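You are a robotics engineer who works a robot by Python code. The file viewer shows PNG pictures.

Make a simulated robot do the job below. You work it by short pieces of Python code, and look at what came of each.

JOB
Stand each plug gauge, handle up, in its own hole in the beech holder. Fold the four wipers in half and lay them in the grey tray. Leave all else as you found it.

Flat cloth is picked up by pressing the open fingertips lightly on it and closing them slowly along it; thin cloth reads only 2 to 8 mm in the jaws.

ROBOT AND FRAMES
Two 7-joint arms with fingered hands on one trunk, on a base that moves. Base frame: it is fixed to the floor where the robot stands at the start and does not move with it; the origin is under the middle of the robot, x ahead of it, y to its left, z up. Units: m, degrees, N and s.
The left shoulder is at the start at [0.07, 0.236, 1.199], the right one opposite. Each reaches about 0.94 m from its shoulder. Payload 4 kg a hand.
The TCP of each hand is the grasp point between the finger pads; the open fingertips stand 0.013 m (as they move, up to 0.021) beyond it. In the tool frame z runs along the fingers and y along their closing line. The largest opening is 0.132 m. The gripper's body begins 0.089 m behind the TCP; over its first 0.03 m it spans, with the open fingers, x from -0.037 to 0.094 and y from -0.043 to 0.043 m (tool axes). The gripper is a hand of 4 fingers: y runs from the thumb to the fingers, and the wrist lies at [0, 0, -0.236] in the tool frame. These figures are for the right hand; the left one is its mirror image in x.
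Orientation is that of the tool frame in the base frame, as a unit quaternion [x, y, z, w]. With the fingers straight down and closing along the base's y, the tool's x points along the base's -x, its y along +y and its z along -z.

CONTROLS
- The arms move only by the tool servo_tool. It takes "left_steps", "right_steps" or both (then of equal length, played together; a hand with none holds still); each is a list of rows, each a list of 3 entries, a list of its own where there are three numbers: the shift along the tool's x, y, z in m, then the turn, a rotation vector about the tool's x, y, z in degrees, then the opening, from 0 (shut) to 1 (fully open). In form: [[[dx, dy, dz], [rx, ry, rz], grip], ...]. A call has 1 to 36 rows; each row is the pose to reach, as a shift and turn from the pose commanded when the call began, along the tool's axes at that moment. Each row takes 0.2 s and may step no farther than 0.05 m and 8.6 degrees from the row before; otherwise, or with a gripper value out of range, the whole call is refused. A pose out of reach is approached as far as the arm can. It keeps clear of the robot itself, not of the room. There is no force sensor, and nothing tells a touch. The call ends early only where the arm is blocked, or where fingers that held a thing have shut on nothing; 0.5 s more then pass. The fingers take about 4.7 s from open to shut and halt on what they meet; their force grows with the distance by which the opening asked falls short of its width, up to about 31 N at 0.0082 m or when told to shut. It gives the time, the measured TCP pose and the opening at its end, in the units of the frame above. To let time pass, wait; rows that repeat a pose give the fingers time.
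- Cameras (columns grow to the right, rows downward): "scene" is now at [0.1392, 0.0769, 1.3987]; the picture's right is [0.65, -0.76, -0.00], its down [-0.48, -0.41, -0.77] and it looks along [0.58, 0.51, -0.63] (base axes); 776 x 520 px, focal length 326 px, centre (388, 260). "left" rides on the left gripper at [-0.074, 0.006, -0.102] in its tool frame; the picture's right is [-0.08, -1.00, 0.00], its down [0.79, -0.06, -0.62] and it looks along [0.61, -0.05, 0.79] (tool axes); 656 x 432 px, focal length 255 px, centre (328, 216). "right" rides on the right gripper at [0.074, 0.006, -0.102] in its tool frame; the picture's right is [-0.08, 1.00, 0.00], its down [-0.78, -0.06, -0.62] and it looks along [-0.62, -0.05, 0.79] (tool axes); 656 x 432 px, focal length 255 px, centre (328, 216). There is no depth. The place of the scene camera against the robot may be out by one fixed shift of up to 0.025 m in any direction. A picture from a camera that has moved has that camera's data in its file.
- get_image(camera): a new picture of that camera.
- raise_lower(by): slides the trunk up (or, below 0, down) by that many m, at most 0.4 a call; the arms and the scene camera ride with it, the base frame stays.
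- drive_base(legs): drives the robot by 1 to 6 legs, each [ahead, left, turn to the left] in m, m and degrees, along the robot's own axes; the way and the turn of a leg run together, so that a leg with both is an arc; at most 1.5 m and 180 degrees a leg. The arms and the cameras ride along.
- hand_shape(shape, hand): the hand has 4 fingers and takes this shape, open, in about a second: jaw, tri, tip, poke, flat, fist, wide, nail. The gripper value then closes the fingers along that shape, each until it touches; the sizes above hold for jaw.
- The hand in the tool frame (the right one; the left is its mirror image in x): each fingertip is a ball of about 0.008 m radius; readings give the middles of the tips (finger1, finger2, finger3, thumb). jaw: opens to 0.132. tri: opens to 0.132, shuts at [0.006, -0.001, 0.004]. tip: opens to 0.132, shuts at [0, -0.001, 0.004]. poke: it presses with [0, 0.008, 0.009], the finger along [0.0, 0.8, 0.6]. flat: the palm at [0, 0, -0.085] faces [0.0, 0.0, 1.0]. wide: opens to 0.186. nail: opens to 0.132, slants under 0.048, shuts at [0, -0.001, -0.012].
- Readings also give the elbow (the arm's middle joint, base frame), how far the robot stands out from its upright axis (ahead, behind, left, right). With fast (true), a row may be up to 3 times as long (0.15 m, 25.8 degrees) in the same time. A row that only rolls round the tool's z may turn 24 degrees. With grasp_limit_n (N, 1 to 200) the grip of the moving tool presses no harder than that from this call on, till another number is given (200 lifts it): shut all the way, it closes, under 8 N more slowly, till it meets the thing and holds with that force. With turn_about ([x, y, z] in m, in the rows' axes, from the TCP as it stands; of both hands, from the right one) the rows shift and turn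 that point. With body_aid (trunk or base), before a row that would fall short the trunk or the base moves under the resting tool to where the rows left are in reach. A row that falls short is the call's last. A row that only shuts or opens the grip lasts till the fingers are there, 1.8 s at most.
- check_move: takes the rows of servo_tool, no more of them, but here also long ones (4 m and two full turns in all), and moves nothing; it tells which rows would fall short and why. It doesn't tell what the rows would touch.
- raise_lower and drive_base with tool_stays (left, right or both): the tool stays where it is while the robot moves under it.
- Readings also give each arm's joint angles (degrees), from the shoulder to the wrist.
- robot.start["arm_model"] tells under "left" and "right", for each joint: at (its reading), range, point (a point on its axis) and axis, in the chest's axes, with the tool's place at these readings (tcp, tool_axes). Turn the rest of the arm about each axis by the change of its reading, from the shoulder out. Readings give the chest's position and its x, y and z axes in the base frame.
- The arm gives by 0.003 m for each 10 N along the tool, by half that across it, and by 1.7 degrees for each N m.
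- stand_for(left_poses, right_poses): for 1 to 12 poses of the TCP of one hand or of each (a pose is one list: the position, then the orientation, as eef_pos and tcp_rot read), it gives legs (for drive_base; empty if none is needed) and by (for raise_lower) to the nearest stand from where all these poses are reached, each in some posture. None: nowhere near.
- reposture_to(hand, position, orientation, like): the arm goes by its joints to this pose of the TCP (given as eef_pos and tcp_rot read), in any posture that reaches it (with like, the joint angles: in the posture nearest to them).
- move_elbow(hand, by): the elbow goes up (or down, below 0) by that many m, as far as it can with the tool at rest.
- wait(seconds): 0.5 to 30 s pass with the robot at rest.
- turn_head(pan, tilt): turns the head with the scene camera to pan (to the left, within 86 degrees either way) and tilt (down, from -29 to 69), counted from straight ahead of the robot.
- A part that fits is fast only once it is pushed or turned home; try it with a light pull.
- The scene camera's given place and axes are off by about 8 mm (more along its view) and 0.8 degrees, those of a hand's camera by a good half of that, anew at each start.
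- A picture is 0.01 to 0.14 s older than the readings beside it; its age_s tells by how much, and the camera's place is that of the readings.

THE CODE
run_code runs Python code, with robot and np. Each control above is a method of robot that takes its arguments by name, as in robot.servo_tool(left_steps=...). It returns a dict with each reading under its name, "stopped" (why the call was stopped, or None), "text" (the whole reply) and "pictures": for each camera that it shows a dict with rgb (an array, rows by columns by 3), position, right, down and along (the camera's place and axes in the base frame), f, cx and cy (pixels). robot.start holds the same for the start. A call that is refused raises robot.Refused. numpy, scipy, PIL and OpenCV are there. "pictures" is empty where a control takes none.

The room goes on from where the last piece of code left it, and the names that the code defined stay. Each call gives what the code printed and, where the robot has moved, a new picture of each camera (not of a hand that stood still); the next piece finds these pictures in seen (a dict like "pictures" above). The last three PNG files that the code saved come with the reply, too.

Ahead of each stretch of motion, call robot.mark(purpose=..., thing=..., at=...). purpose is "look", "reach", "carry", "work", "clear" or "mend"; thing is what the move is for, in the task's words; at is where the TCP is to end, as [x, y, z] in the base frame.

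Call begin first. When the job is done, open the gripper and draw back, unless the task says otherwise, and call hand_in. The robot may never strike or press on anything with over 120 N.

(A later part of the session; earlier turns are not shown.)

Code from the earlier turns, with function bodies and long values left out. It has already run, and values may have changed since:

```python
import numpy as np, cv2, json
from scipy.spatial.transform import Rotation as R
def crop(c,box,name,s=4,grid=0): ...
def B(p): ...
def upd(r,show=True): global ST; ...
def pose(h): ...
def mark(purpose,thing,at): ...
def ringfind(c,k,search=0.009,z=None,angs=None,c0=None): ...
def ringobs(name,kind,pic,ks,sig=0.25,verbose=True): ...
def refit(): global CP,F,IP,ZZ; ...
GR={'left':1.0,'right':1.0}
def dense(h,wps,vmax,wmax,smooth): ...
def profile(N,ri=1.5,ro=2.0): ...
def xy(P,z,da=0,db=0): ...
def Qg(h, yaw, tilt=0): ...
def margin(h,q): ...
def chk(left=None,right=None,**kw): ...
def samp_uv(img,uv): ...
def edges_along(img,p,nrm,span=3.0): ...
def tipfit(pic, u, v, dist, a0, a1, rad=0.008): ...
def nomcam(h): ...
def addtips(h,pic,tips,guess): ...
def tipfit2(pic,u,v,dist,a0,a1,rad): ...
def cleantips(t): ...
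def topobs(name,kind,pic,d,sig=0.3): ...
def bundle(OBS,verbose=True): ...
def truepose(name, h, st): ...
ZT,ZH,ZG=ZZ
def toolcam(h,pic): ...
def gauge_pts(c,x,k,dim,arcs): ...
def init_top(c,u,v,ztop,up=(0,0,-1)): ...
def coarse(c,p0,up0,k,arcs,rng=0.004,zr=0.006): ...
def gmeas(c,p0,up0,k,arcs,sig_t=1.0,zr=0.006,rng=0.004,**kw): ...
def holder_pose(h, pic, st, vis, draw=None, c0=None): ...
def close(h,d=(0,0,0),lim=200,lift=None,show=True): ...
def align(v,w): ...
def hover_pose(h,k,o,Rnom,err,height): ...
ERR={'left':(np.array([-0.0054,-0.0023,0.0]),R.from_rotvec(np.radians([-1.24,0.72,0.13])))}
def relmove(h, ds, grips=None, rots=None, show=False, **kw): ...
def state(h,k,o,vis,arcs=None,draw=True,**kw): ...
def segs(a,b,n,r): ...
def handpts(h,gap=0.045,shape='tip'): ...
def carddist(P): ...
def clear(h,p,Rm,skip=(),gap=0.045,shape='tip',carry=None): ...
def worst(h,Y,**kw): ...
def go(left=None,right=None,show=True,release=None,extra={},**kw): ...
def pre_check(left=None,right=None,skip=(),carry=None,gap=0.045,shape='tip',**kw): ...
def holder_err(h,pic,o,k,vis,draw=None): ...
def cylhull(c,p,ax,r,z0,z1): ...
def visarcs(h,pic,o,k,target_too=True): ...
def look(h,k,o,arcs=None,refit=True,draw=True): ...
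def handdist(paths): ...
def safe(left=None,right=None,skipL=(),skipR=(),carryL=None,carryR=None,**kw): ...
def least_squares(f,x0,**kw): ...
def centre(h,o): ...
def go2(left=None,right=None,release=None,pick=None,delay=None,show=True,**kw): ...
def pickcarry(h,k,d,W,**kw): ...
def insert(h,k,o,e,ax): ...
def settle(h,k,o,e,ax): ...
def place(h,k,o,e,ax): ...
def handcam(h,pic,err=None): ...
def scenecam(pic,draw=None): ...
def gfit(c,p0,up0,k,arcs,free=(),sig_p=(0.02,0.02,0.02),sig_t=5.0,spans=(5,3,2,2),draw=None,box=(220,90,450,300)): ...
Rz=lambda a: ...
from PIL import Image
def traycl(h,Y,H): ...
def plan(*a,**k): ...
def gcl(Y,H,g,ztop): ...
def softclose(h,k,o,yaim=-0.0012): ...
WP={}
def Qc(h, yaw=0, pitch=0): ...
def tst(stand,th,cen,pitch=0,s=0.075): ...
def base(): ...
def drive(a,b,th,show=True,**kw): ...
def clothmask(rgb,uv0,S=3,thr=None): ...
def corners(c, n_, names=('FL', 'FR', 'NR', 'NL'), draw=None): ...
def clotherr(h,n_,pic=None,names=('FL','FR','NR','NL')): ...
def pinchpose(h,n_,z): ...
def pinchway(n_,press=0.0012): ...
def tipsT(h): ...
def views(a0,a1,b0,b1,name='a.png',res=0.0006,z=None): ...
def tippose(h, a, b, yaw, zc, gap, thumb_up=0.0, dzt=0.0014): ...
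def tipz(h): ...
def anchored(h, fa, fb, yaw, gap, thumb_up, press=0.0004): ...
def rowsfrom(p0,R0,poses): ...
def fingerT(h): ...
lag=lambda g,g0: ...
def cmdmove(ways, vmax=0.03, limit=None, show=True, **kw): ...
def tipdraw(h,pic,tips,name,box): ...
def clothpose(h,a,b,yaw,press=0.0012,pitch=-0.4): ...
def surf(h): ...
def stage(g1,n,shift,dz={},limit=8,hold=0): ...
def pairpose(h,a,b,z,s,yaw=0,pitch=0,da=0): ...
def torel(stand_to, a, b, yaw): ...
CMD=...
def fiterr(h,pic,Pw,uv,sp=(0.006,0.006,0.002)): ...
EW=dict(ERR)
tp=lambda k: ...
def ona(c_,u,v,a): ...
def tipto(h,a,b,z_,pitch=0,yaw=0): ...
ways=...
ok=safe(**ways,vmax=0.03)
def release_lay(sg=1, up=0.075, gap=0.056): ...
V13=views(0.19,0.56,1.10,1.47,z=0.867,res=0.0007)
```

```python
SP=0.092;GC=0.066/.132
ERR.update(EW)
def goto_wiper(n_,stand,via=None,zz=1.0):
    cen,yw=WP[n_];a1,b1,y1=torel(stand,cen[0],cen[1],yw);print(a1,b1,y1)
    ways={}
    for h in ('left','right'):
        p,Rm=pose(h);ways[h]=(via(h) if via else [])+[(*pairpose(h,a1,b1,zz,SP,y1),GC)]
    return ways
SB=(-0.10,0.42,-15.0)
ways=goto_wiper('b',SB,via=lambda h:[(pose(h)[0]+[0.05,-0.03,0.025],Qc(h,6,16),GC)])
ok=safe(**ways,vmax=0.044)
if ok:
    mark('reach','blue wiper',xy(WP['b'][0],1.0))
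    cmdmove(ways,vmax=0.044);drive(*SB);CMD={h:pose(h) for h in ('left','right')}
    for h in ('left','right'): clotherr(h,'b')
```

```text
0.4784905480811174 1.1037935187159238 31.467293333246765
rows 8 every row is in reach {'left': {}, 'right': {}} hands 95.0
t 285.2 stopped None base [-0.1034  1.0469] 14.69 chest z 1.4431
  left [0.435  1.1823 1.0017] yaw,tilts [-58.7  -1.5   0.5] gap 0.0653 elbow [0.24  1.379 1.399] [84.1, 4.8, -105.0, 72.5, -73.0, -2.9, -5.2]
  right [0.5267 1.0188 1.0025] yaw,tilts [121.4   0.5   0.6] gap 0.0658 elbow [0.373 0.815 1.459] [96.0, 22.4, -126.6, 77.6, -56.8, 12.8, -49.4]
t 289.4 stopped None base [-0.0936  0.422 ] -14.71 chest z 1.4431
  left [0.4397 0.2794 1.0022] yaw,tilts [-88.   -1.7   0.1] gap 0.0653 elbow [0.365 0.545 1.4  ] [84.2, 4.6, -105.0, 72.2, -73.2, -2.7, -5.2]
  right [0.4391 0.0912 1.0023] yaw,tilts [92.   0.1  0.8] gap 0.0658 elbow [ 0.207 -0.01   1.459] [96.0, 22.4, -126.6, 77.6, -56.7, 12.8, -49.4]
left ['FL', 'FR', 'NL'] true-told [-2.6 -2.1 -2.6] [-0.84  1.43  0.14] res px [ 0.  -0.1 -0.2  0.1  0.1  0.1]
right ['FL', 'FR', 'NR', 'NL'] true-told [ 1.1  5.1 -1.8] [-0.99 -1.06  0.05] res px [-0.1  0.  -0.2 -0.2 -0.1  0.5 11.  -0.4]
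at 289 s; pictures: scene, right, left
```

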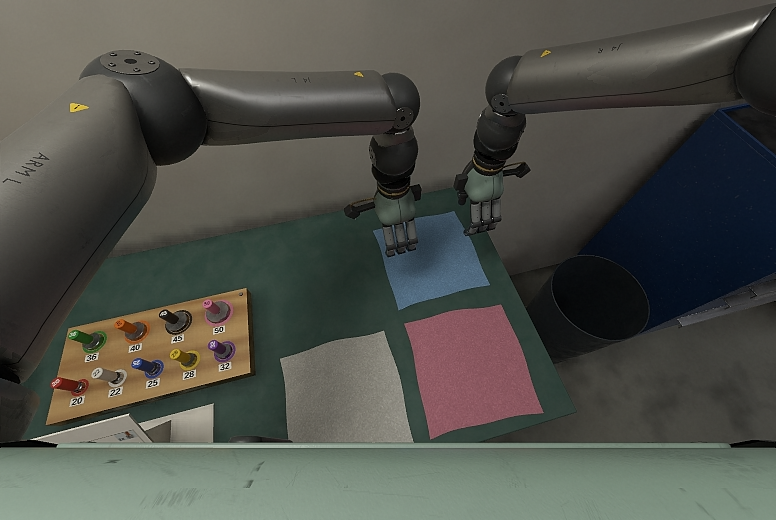

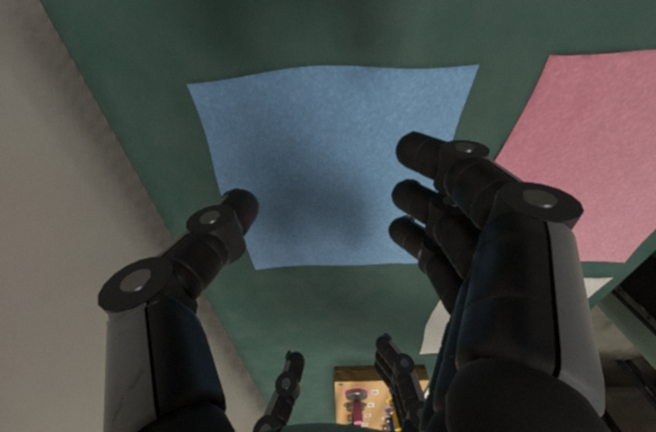

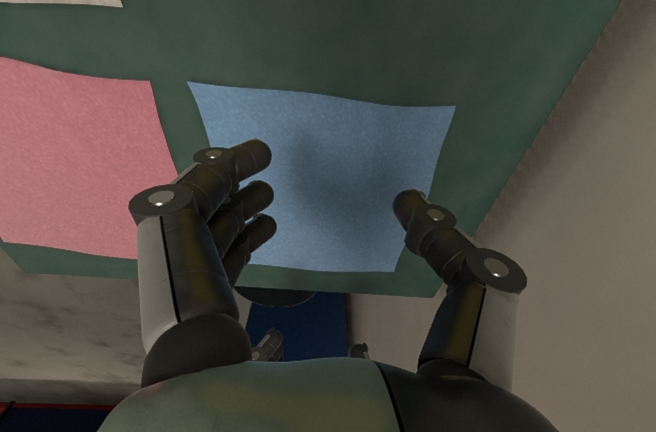

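```python
ERR['right']=EW['right'];clotherr('right','b',names=('FL','FR','NR'))
def touchdown(n_,press=0.002,da=0.001):
    cen,yw=WP[n_];ways={}
    for h,sg in (('left',1),('right',-1)):
        q=cen+R.from_euler('z',yw,degrees=True).apply([da,sg*SP,0])
        p1,R1=clothpose(h,q[0],q[1],yw,press)
        ways[h]=[(p1+[0,0,0.025],R1,GC,0.03),(p1+[0,0,0.007],R1,None,0.012),(p1,R1,None,0.0035)]
    mark('reach',NAMES[n_],ways['left'][-1][0])
    cmdmove(ways)
    for h in ways: print(h,((pose(h)[0]-CMD[h][0])*1000).round(1),np.degrees((pose(h)[1]*CMD[h][1].inv()).as_rotvec()).round(2),surf(h),ST[h+'_fingertips'])
NAMES={'y':'yellow wiper','b':'blue wiper','w':'white wiper','p':'pink wiper'}
touchdown('b')
V20=views(0.27,0.60,0.02,0.34)
```

```text
right ['FL', 'FR', 'NR'] true-told [ 2.7  4.8 -1.6] [-0.81 -0.58  0.06] res px [ 0.3  0.  -0.2 -0.1  0.   0.1]
t 291.4 stopped None base [-0.0936  0.422 ] -14.71 chest z 1.4437
  left [0.4336 0.2758 0.8783] yaw,tilts [-88.2  -0.6   0.5] gap 0.0654 elbow [0.333 0.505 1.325] [71.9, -3.3, -112.3, 52.3, -62.7, -2.9, -15.0]
  right [0.4348 0.0848 0.8762] yaw,tilts [92.   0.9  0.5] gap 0.0658 elbow [0.216 0.024 1.363] [79.5, 16.3, -127.1, 58.8, -50.3, 11.2, -56.9]
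left [-0.1  0.5  2.5] [-0.29  0.43  0.17] [866.6 866.1 866.9 864.4] [[-0.0231, 0.0408, 0.0044], [0.0005, 0.0409, 0.005], [0.023, 0.0403, 0.0043], [0.0, -0.0422, 0.0038]]
right [0.7 0.3 2.1] [-0.25 -0.04  0.25] [863.8 863.4 863.5 862.3] [[0.0222, 0.0405, 0.005], [-0.0007, 0.0407, 0.0053], [-0.0231, 0.0414, 0.0051], [0.0001, -0.0417, 0.0041]]
at 291 s; pictures: scene, right, left, a.png
```

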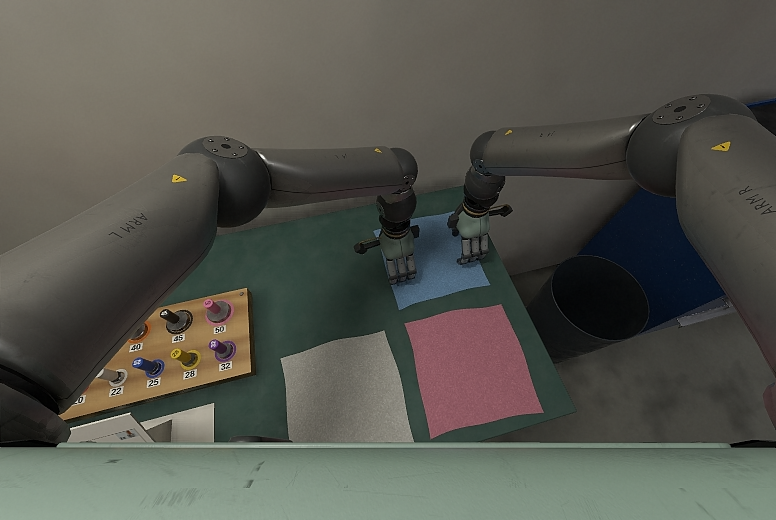

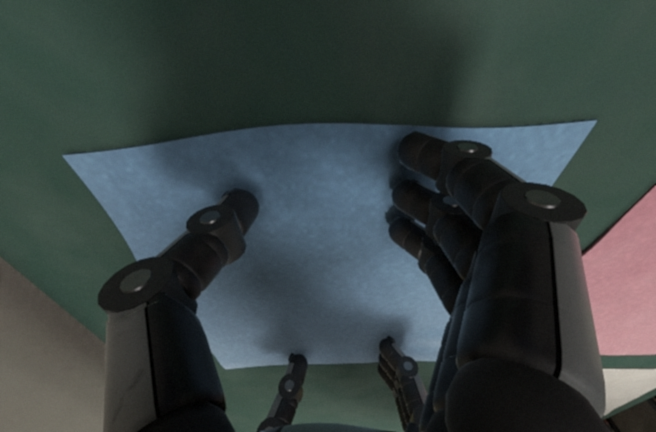

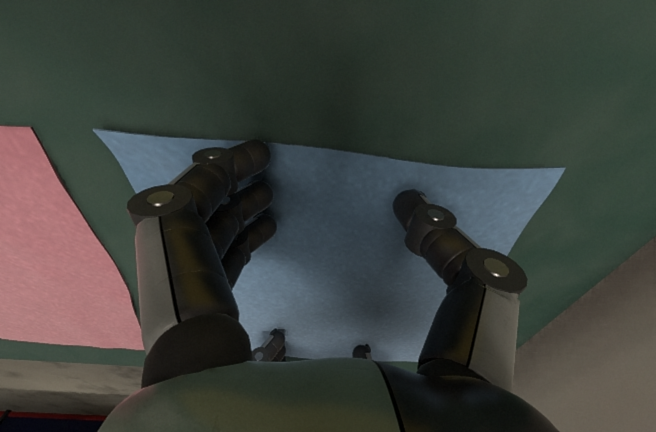

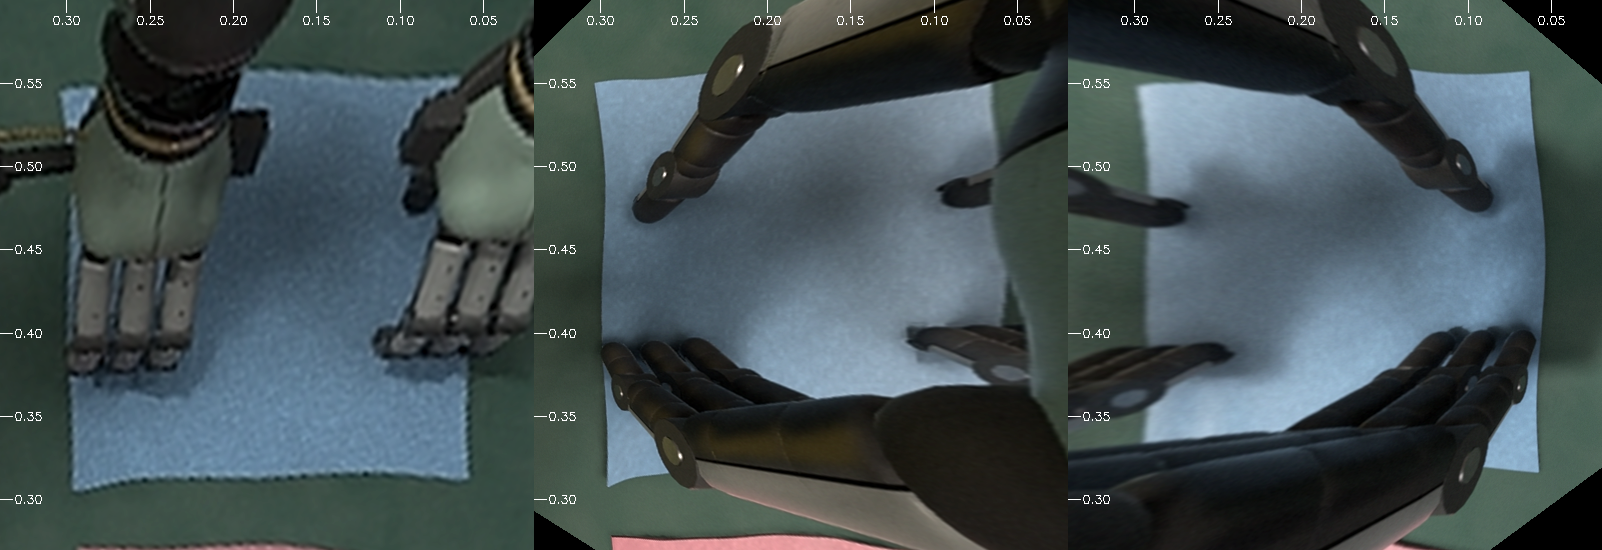

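```python
Eb=dict(ERR)
clotherr('left','b',V20['left'],names=('FL','NL'));clotherr('right','b',V20['right'],names=('FR','NR'))
for h in ('left','right'):
    print(h,((fingerT(h)[:,2]-ZT)*1000-[7.8,7.8,7.8,9.5]).round(1),fingerT(h)[[1,3]].round(4))
ERR.update(Eb)
def bright(pic,box,name,s,g=2.2):
    im=cv2.resize(pic['rgb'][box[1]:box[3],box[0]:box[2]],None,fx=s,fy=s,interpolation=cv2.INTER_CUBIC);Image.fromarray(np.clip(im*g,0,255).astype(np.uint8)).save(name)
bright(V20['left'],(190,120,460,270),'a.png',5);bright(V20['right'],(200,120,470,270),'b.png',5);bright(V20['right'],(270,320,420,390),'c.png',8)
```

```text
left ['FL', 'NL'] true-told [-3.7 -1.4 -2.9] [-0.86  1.45  0.04] res px [-0. -0.  0. -0.]
right ['FR', 'NR'] true-told [ 3.1  5.8 -1.7] [-0.8  -0.55 -0.07] res px [ 0. -0. -0.  0.]
left [ 1.9  1.4  2.2 -0.4] [[0.3889 0.2726 0.871 ]
 [0.472  0.2758 0.871 ]]
right [ 0.2 -0.2 -0.1 -1.2] [[0.3972 0.0899 0.8694]
 [0.4795 0.0918 0.8701]]
at 291 s; pictures: a.png, b.png, c.png
```

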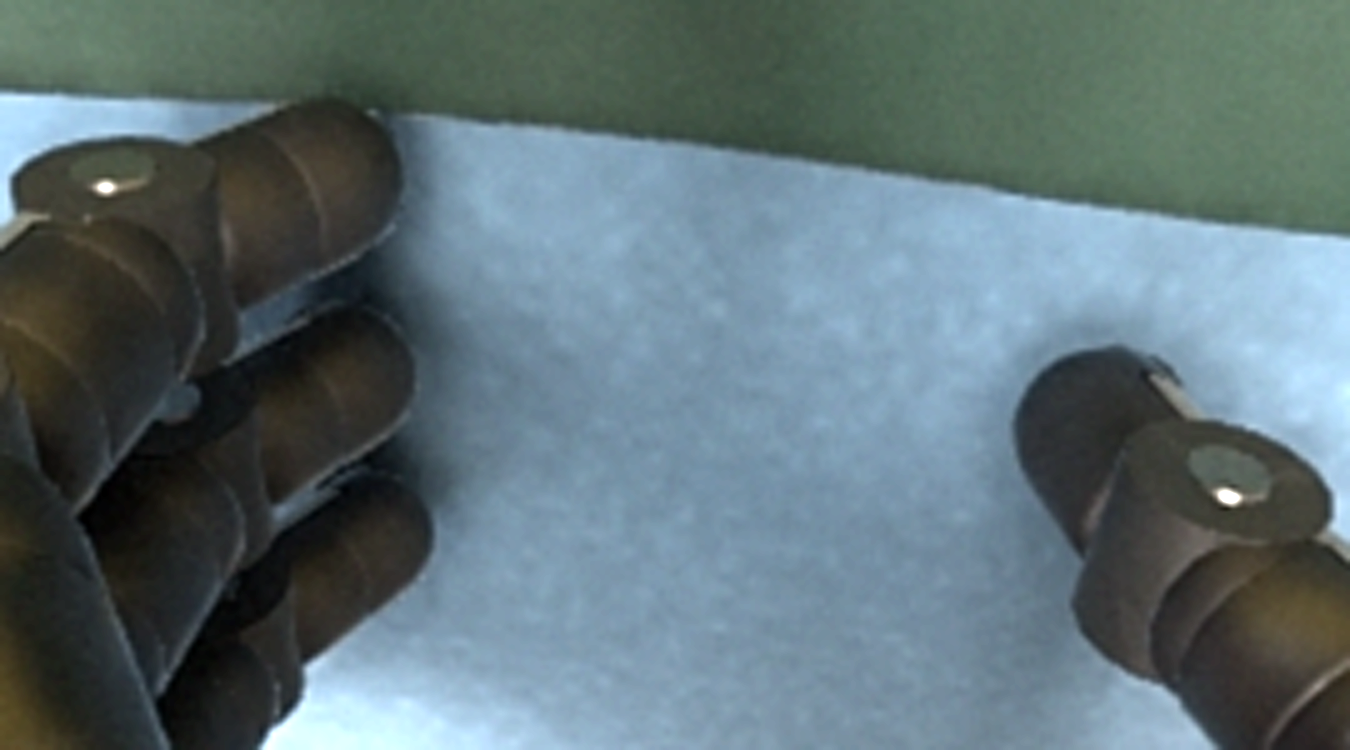

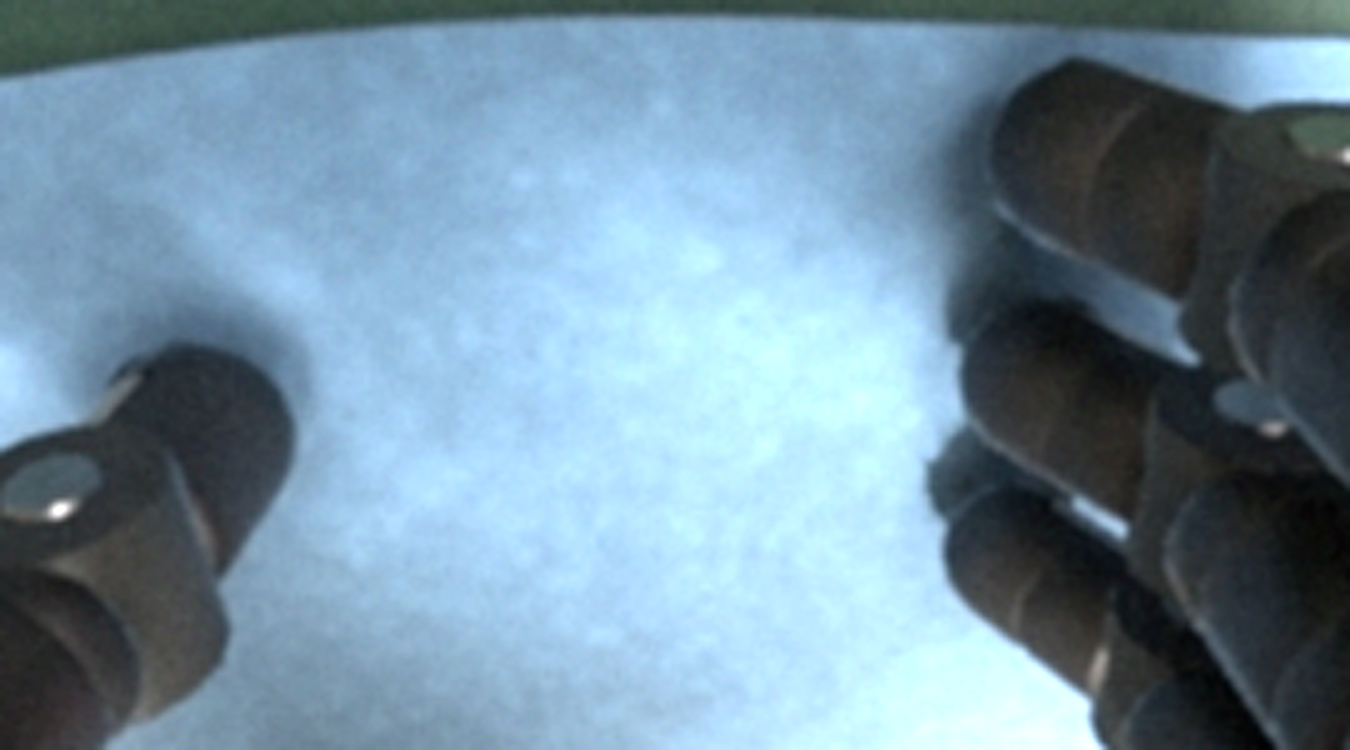

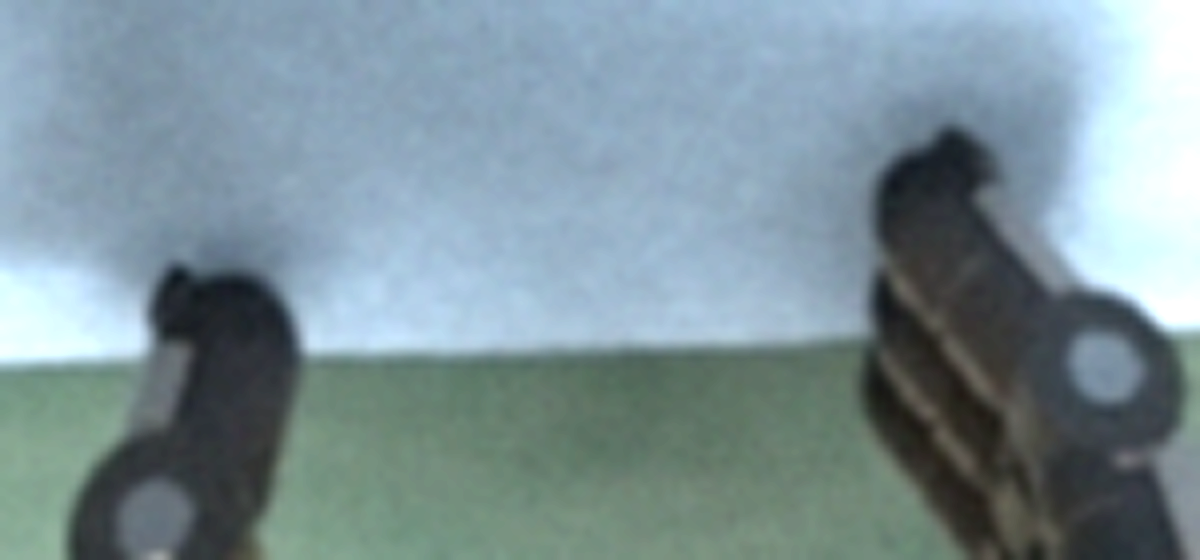

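```python
yw=WP['b'][1];ua=R.from_euler('z',yw,degrees=True).apply([1,0,0]);ub=np.cross([0,0,1],ua)
st={}
for h,dt,dz in (('left',1.9,0.0022),('right',1.3,0.002)):
    p0,R0=CMD[h];R1=R.from_rotvec(ub*np.radians(dt))*R0
    P=[(p0+[0,0,dz]-ua*d,R1,GC) for d in np.r_[0,0.002,np.linspace(0.007,0.057,9),0.06]]
    st[h+'_steps']=rowsfrom(p0,R0,P);CMD[h]=P[-1][:2]
mark('work','blue wiper',CMD['left'][0])
r=robot.servo_tool(**st);upd(r)
def rep():
    for h in ('left','right'): print(h,((pose(h)[0]-CMD[h][0])*1000).round(1),np.degrees((pose(h)[1]*CMD[h][1].inv()).as_rotvec()).round(2),surf(h),ST[h+'_fingertips'])
rep();V21=views(0.27,0.60,0.02,0.34)
```

```text
t 294.2 stopped None base [-0.0936  0.422 ] -14.71 chest z 1.443
  left [0.3738 0.2746 0.8785] yaw,tilts [-88.2   1.    0.5] gap 0.0656 elbow [0.338 0.524 1.319] [70.8, -0.1, -109.8, 65.5, -64.8, -8.9, -6.8]
  right [0.3751 0.0836 0.8769] yaw,tilts [92.   2.1  0.9] gap 0.0669 elbow [ 0.186 -0.026  1.367] [79.4, 26.1, -122.5, 74.8, -52.8, 1.6, -55.0]
left [0.1 1.1 0.5] [-0.3   0.16  0.18] [867.9 867.5 868.4 863.4] [[-0.0231, 0.0408, 0.0044], [0.0005, 0.0409, 0.005], [0.0229, 0.0405, 0.0042], [0.0, -0.0422, 0.0038]]
right [1.  1.  0.8] [ 0.18 -0.22  0.25] [865.1 864.9 865.1 862.1] [[0.0222, 0.0405, 0.005], [-0.0007, 0.0407, 0.0053], [-0.0231, 0.0414, 0.0051], [-0.0003, -0.0432, 0.0042]]
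at 294 s; pictures: scene, right, left, a.png
```

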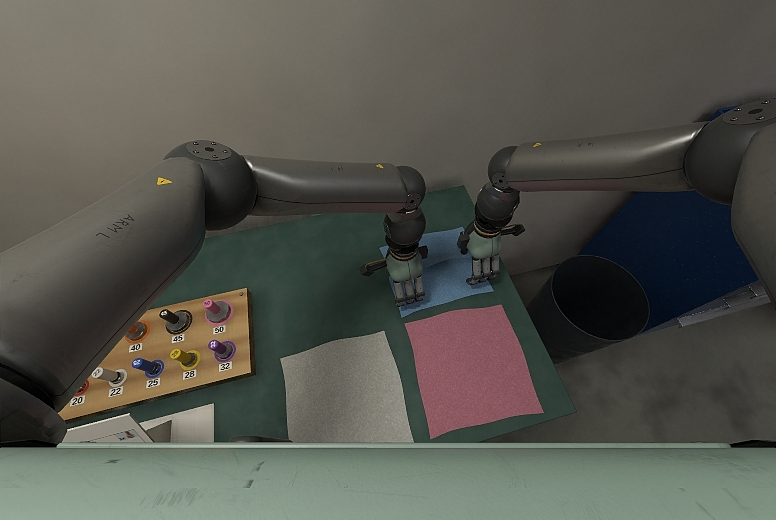

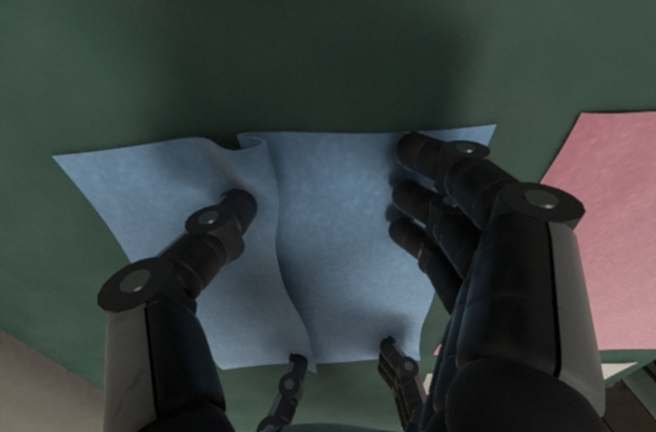

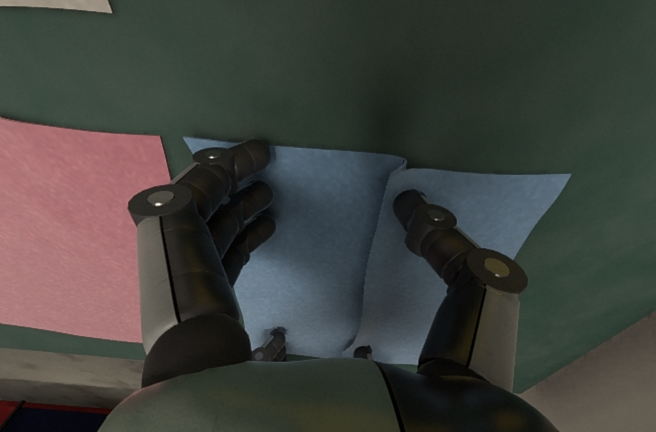

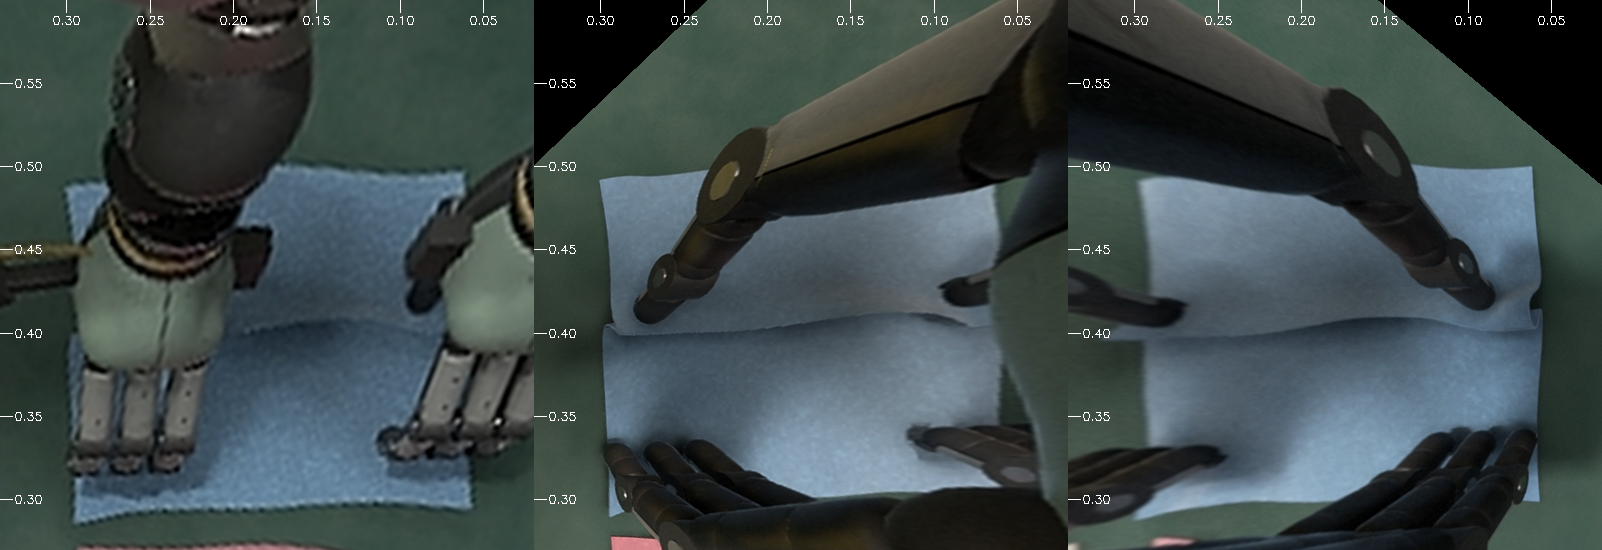

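```python
st={};n=11
for h,dt,dz in (('left',-1.3,-0.0012),('right',-0.8,-0.001)):
    p0,R0=CMD[h];P=[]
    for i in range(1,n+1):
        f=i/n;k=np.clip((i-7)/4,0,1)
        P.append((p0+ua*0.023*f+[0,0,dz*k],R.from_rotvec(ub*np.radians(dt*k))*R0,(0.066-0.046*f)/.132))
    st[h+'_steps']=rowsfrom(p0,R0,P);CMD[h]=P[-1][:2];GR[h]=P[-1][2]
r=robot.servo_tool(**st,grasp_limit_n=7);upd(r)
rep();V22=views(0.27,0.60,0.02,0.34)
for h in ('left','right'): print(fingerT(h)[[1,3]].round(4))
bright(V22['left'],(220,100,440,280),'b.png',4,1.8);bright(V22['right'],(220,100,440,280),'c.png',4,1.8)
```

```text
t 297.1 stopped None base [-0.0937  0.422 ] -14.71 chest z 1.4433
  left [0.3958 0.274  0.8779] yaw,tilts [-88.3  -0.3   0.7] gap 0.0226 elbow [0.336 0.518 1.321] [71.2, -1.2, -110.5, 61.2, -64.1, -7.8, -9.6]
  right [0.3964 0.0835 0.8758] yaw,tilts [91.9  1.5  0.7] gap 0.0214 elbow [ 0.195 -0.01   1.363] [78.9, 23.0, -122.4, 69.1, -52.9, 3.8, -56.5]
left [-0.8 -0.2  1.1] [-0.09  0.15  0.08] [865.2 865.9 865.6 865.1] [[-0.023, 0.0216, 0.0053], [0.0006, 0.0201, 0.0046], [0.023, 0.0196, 0.0049], [-0.0004, -0.0185, 0.0029]]
right [-0.7  0.1  0.7] [-0.12  0.02  0.16] [863.6 864.  863.2 865.1] [[0.024, 0.0181, 0.0047], [-0.0009, 0.0176, 0.0043], [-0.0233, 0.016, 0.005], [-0.0002, -0.0148, 0.001]]
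[[0.3731 0.2707 0.8711]
 [0.4117 0.2729 0.872 ]]
[[0.3814 0.0886 0.8701]
 [0.4139 0.089  0.8729]]
at 297 s; pictures: scene, right, left, a.png, b.png, c.png
```

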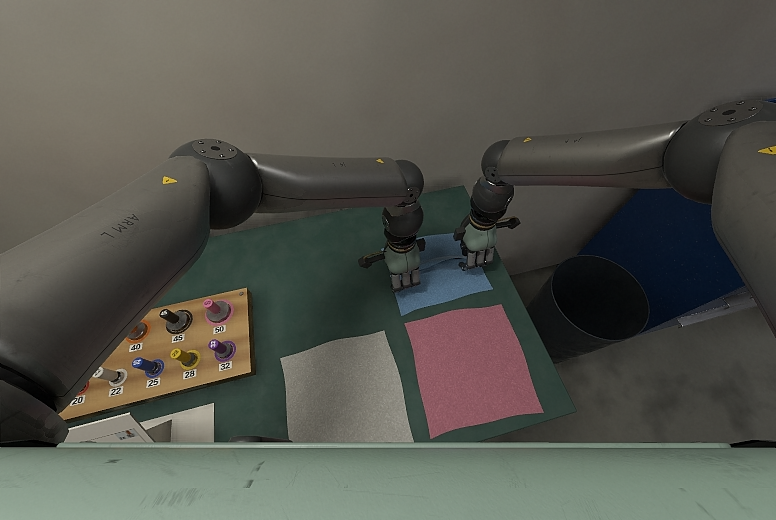

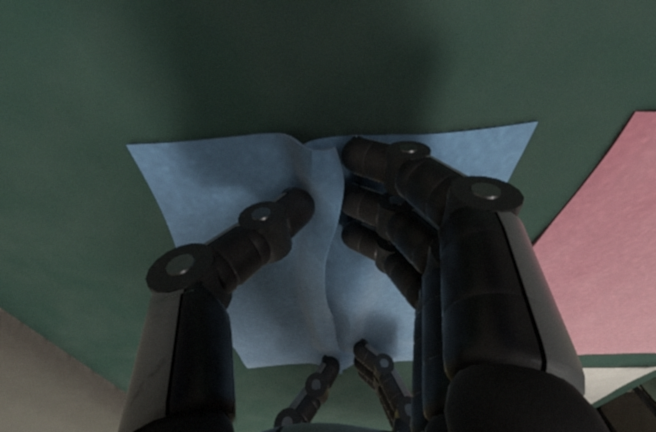

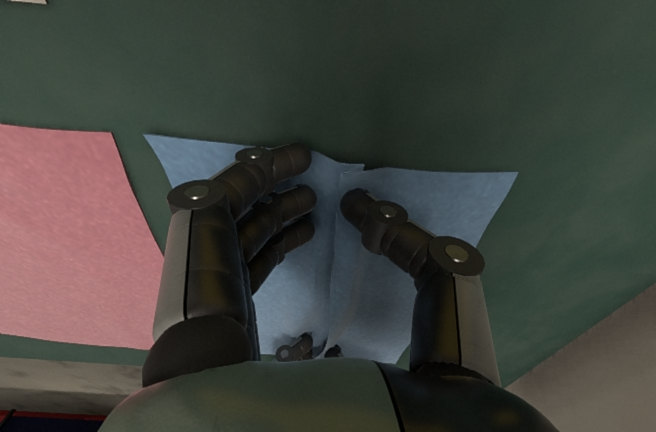

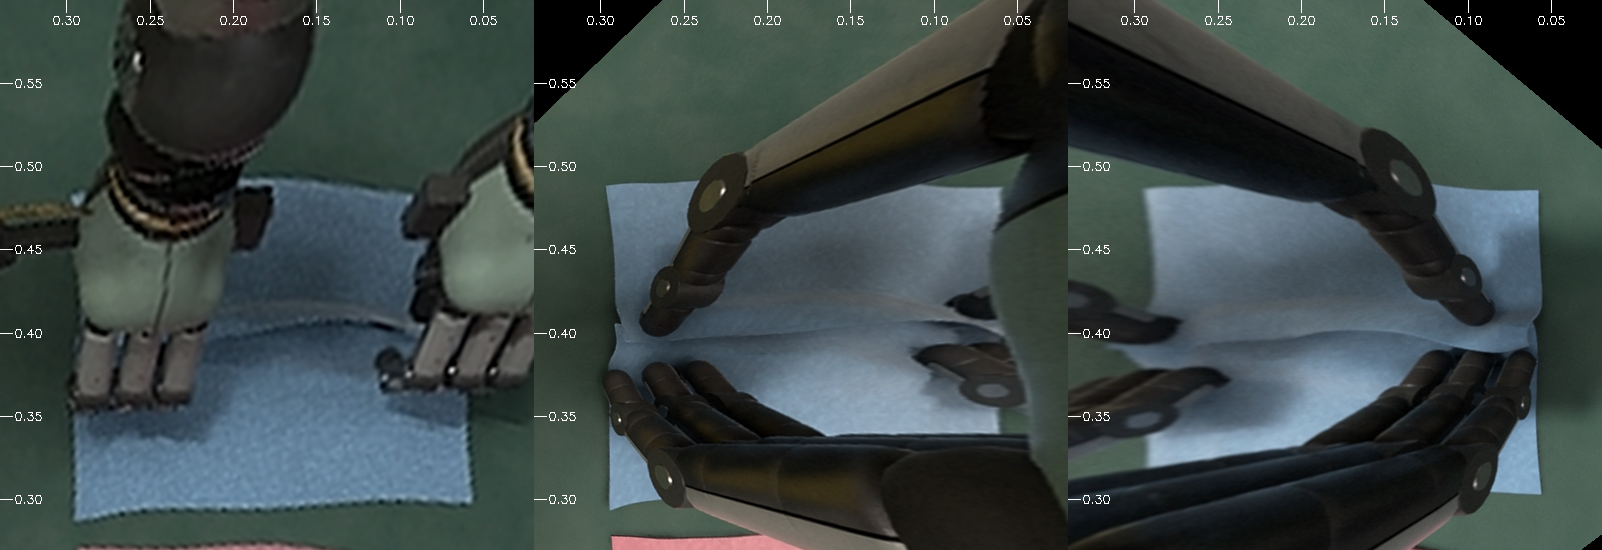

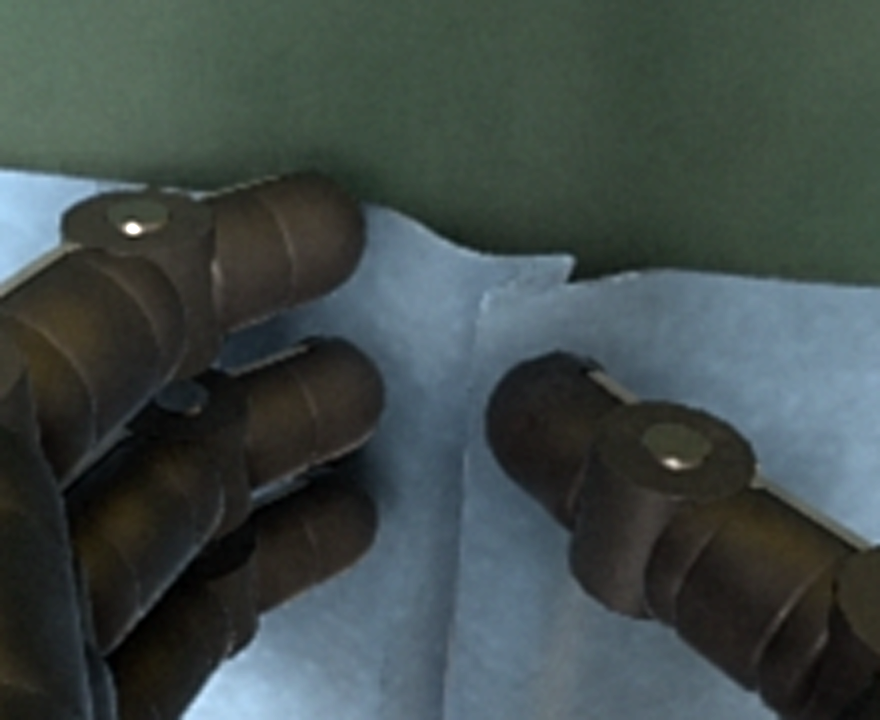

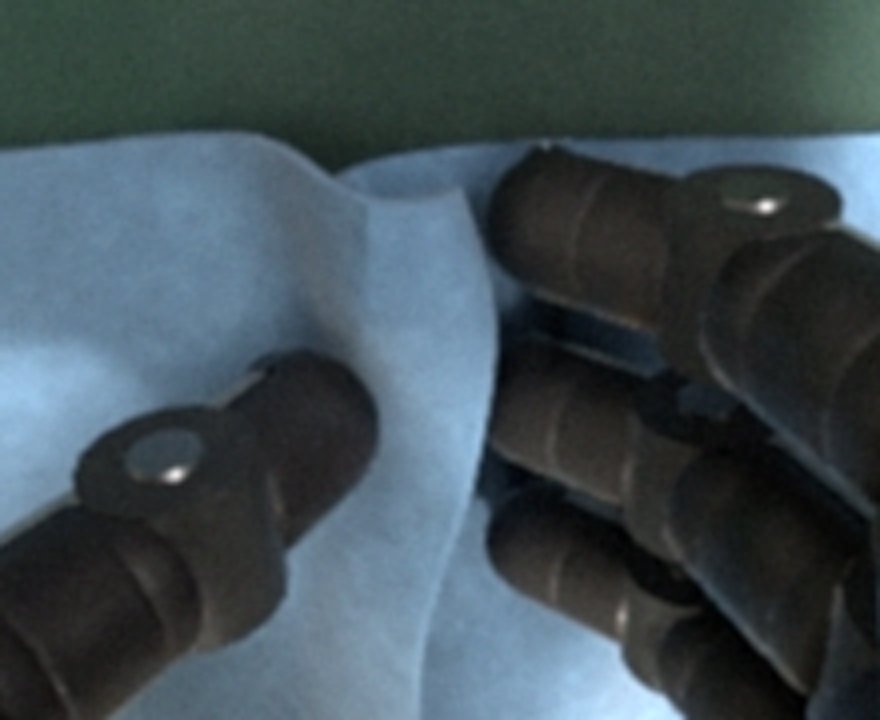

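```python
bright(V22['right'],(280,315,410,395),'a.png',9,2.0);bright(V22['left'],(260,300,380,375),'b.png',9,2.0);bright(V21['right'],(270,315,420,395),'c.png',8,2.0)
```

```text
at 297 s; pictures: a.png, b.png, c.png
```

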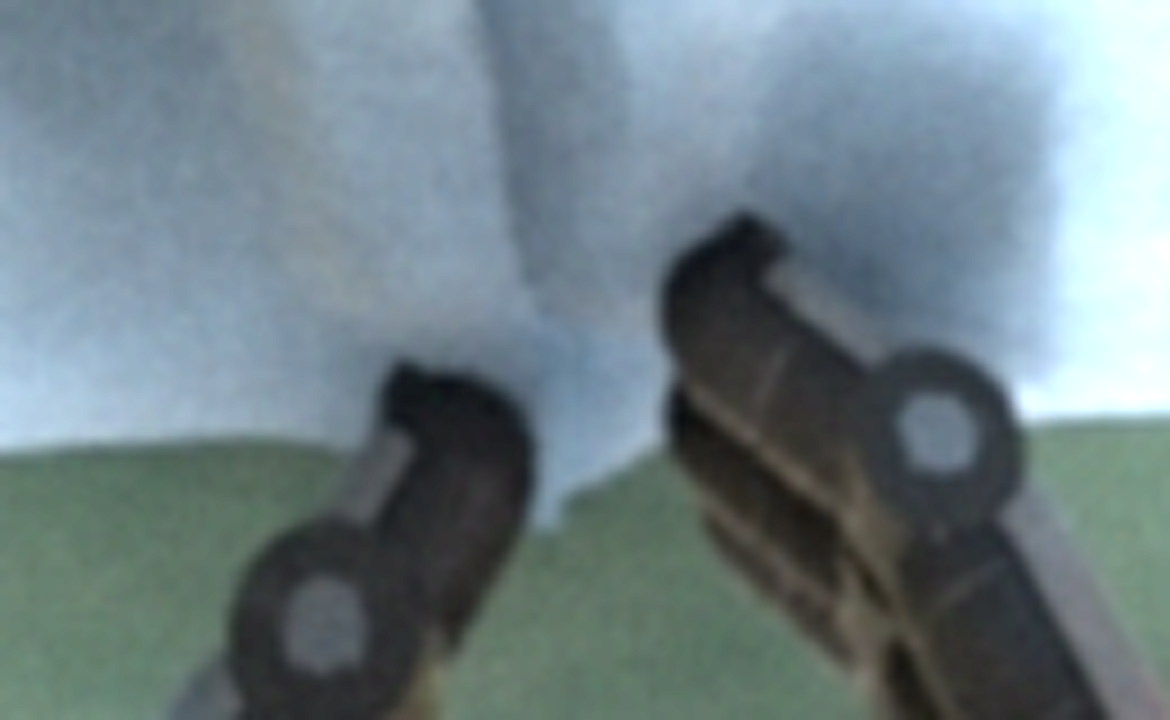

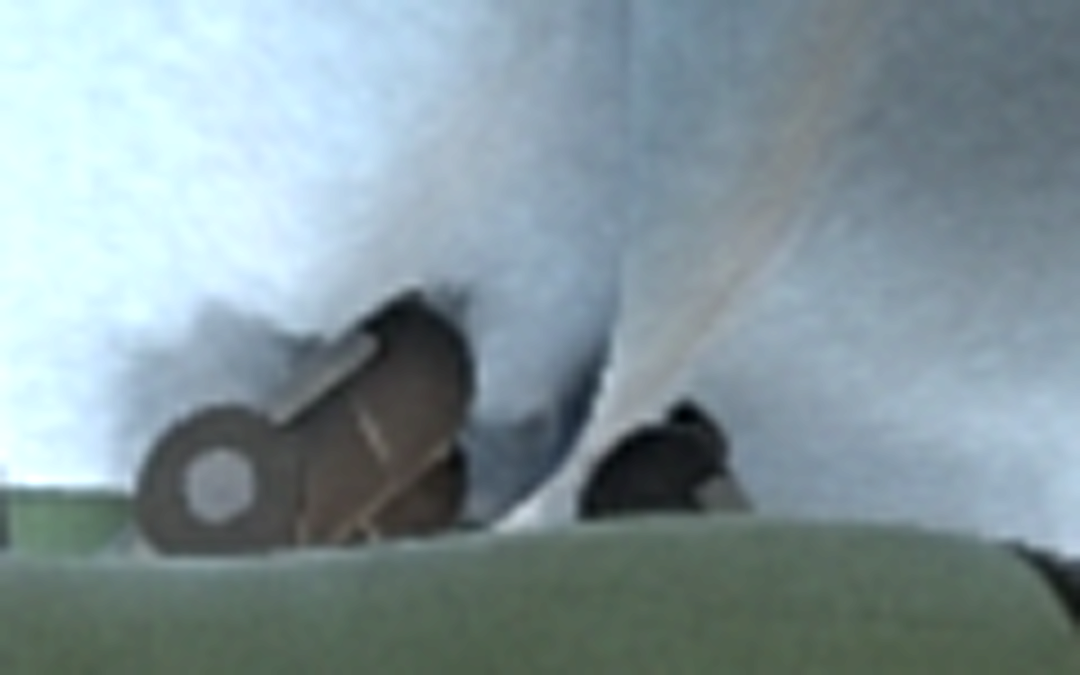

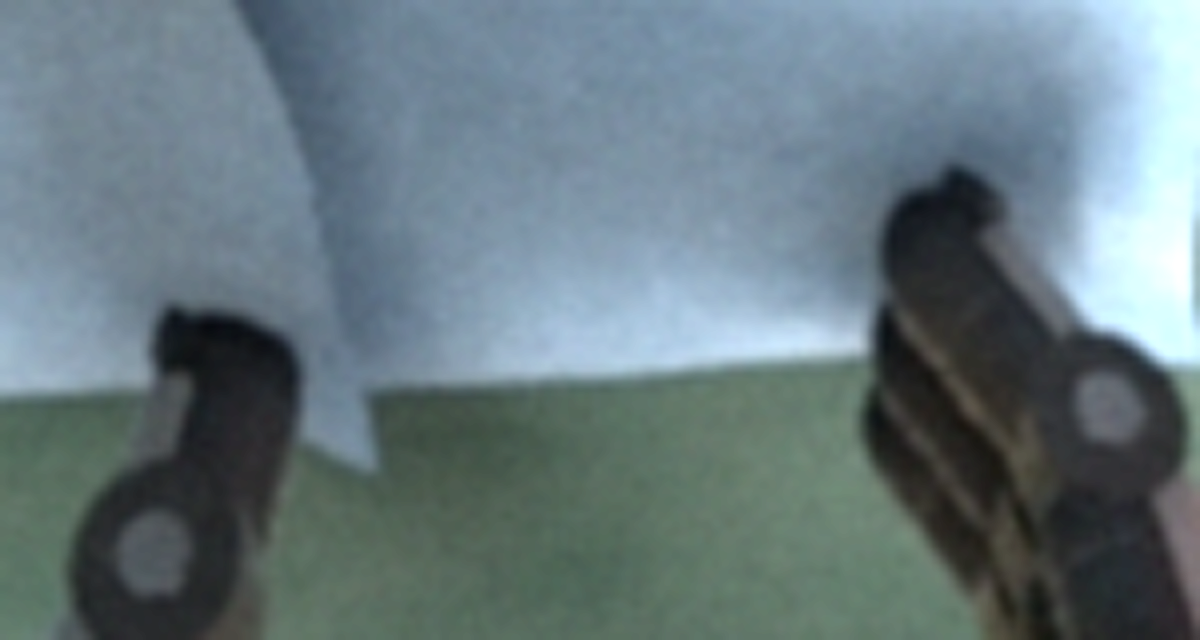

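```python
def finish(shift,dt=1.5,dz=-0.0006,n=5):
    st={}
    for h in ('left','right'):
        p0,R0=CMD[h];P=[(p0-ua*shift[h]*f+[0,0,dz],R.from_rotvec(ub*np.radians(dt*f))*R0,0.0) for f in np.linspace(0,1,n+1)[1:]];P+=[P[-1]]*2
        st[h+'_steps']=rowsfrom(p0,R0,P);CMD[h]=P[-1][:2];GR[h]=0.0
    r=robot.servo_tool(**st,grasp_limit_n=7);upd(r);rep()
    if r['stopped']:
        for h in CMD: CMD[h]=pose(h)
finish({'left':0.0095,'right':0.0065})
V23=views(0.27,0.60,0.02,0.34)
bright(V23['left'],(220,100,440,280),'b.png',4,1.8);bright(V23['right'],(220,100,440,280),'c.png',4,1.8)
```

```text
t 299.4 stopped None base [-0.0936  0.422 ] -14.71 chest z 1.443
  left [0.3871 0.2745 0.877 ] yaw,tilts [-88.1   1.2   0.8] gap 0.0094 elbow [0.336 0.518 1.319] [70.9, -1.1, -110.0, 61.6, -64.7, -7.1, -9.3]
  right [0.391  0.0837 0.8755] yaw,tilts [91.8  2.6  0.9] gap 0.0075 elbow [ 0.195 -0.01   1.363] [78.9, 23.1, -122.4, 69.2, -53.7, 4.5, -56.4]
left [-0.1  0.6  0.8] [0.04 0.1  0.26] [866.1 865.6 866.  865.9] [[-0.0233, 0.0123, 0.0037], [0.0001, 0.0099, 0.0041], [0.0226, 0.011, 0.0037], [-0.0004, -0.0078, 0.0012]]
right [0.4 0.5 1. ] [ 0.15 -0.35  0.09] [863.5 863.8 863.5 864. ] [[0.0235, 0.0098, 0.0045], [-0.0002, 0.0103, 0.0043], [-0.0232, 0.009, 0.0046], [0.0001, -0.0092, 0.0017]]
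at 299 s; pictures: scene, right, left, a.png, b.png, c.png
```

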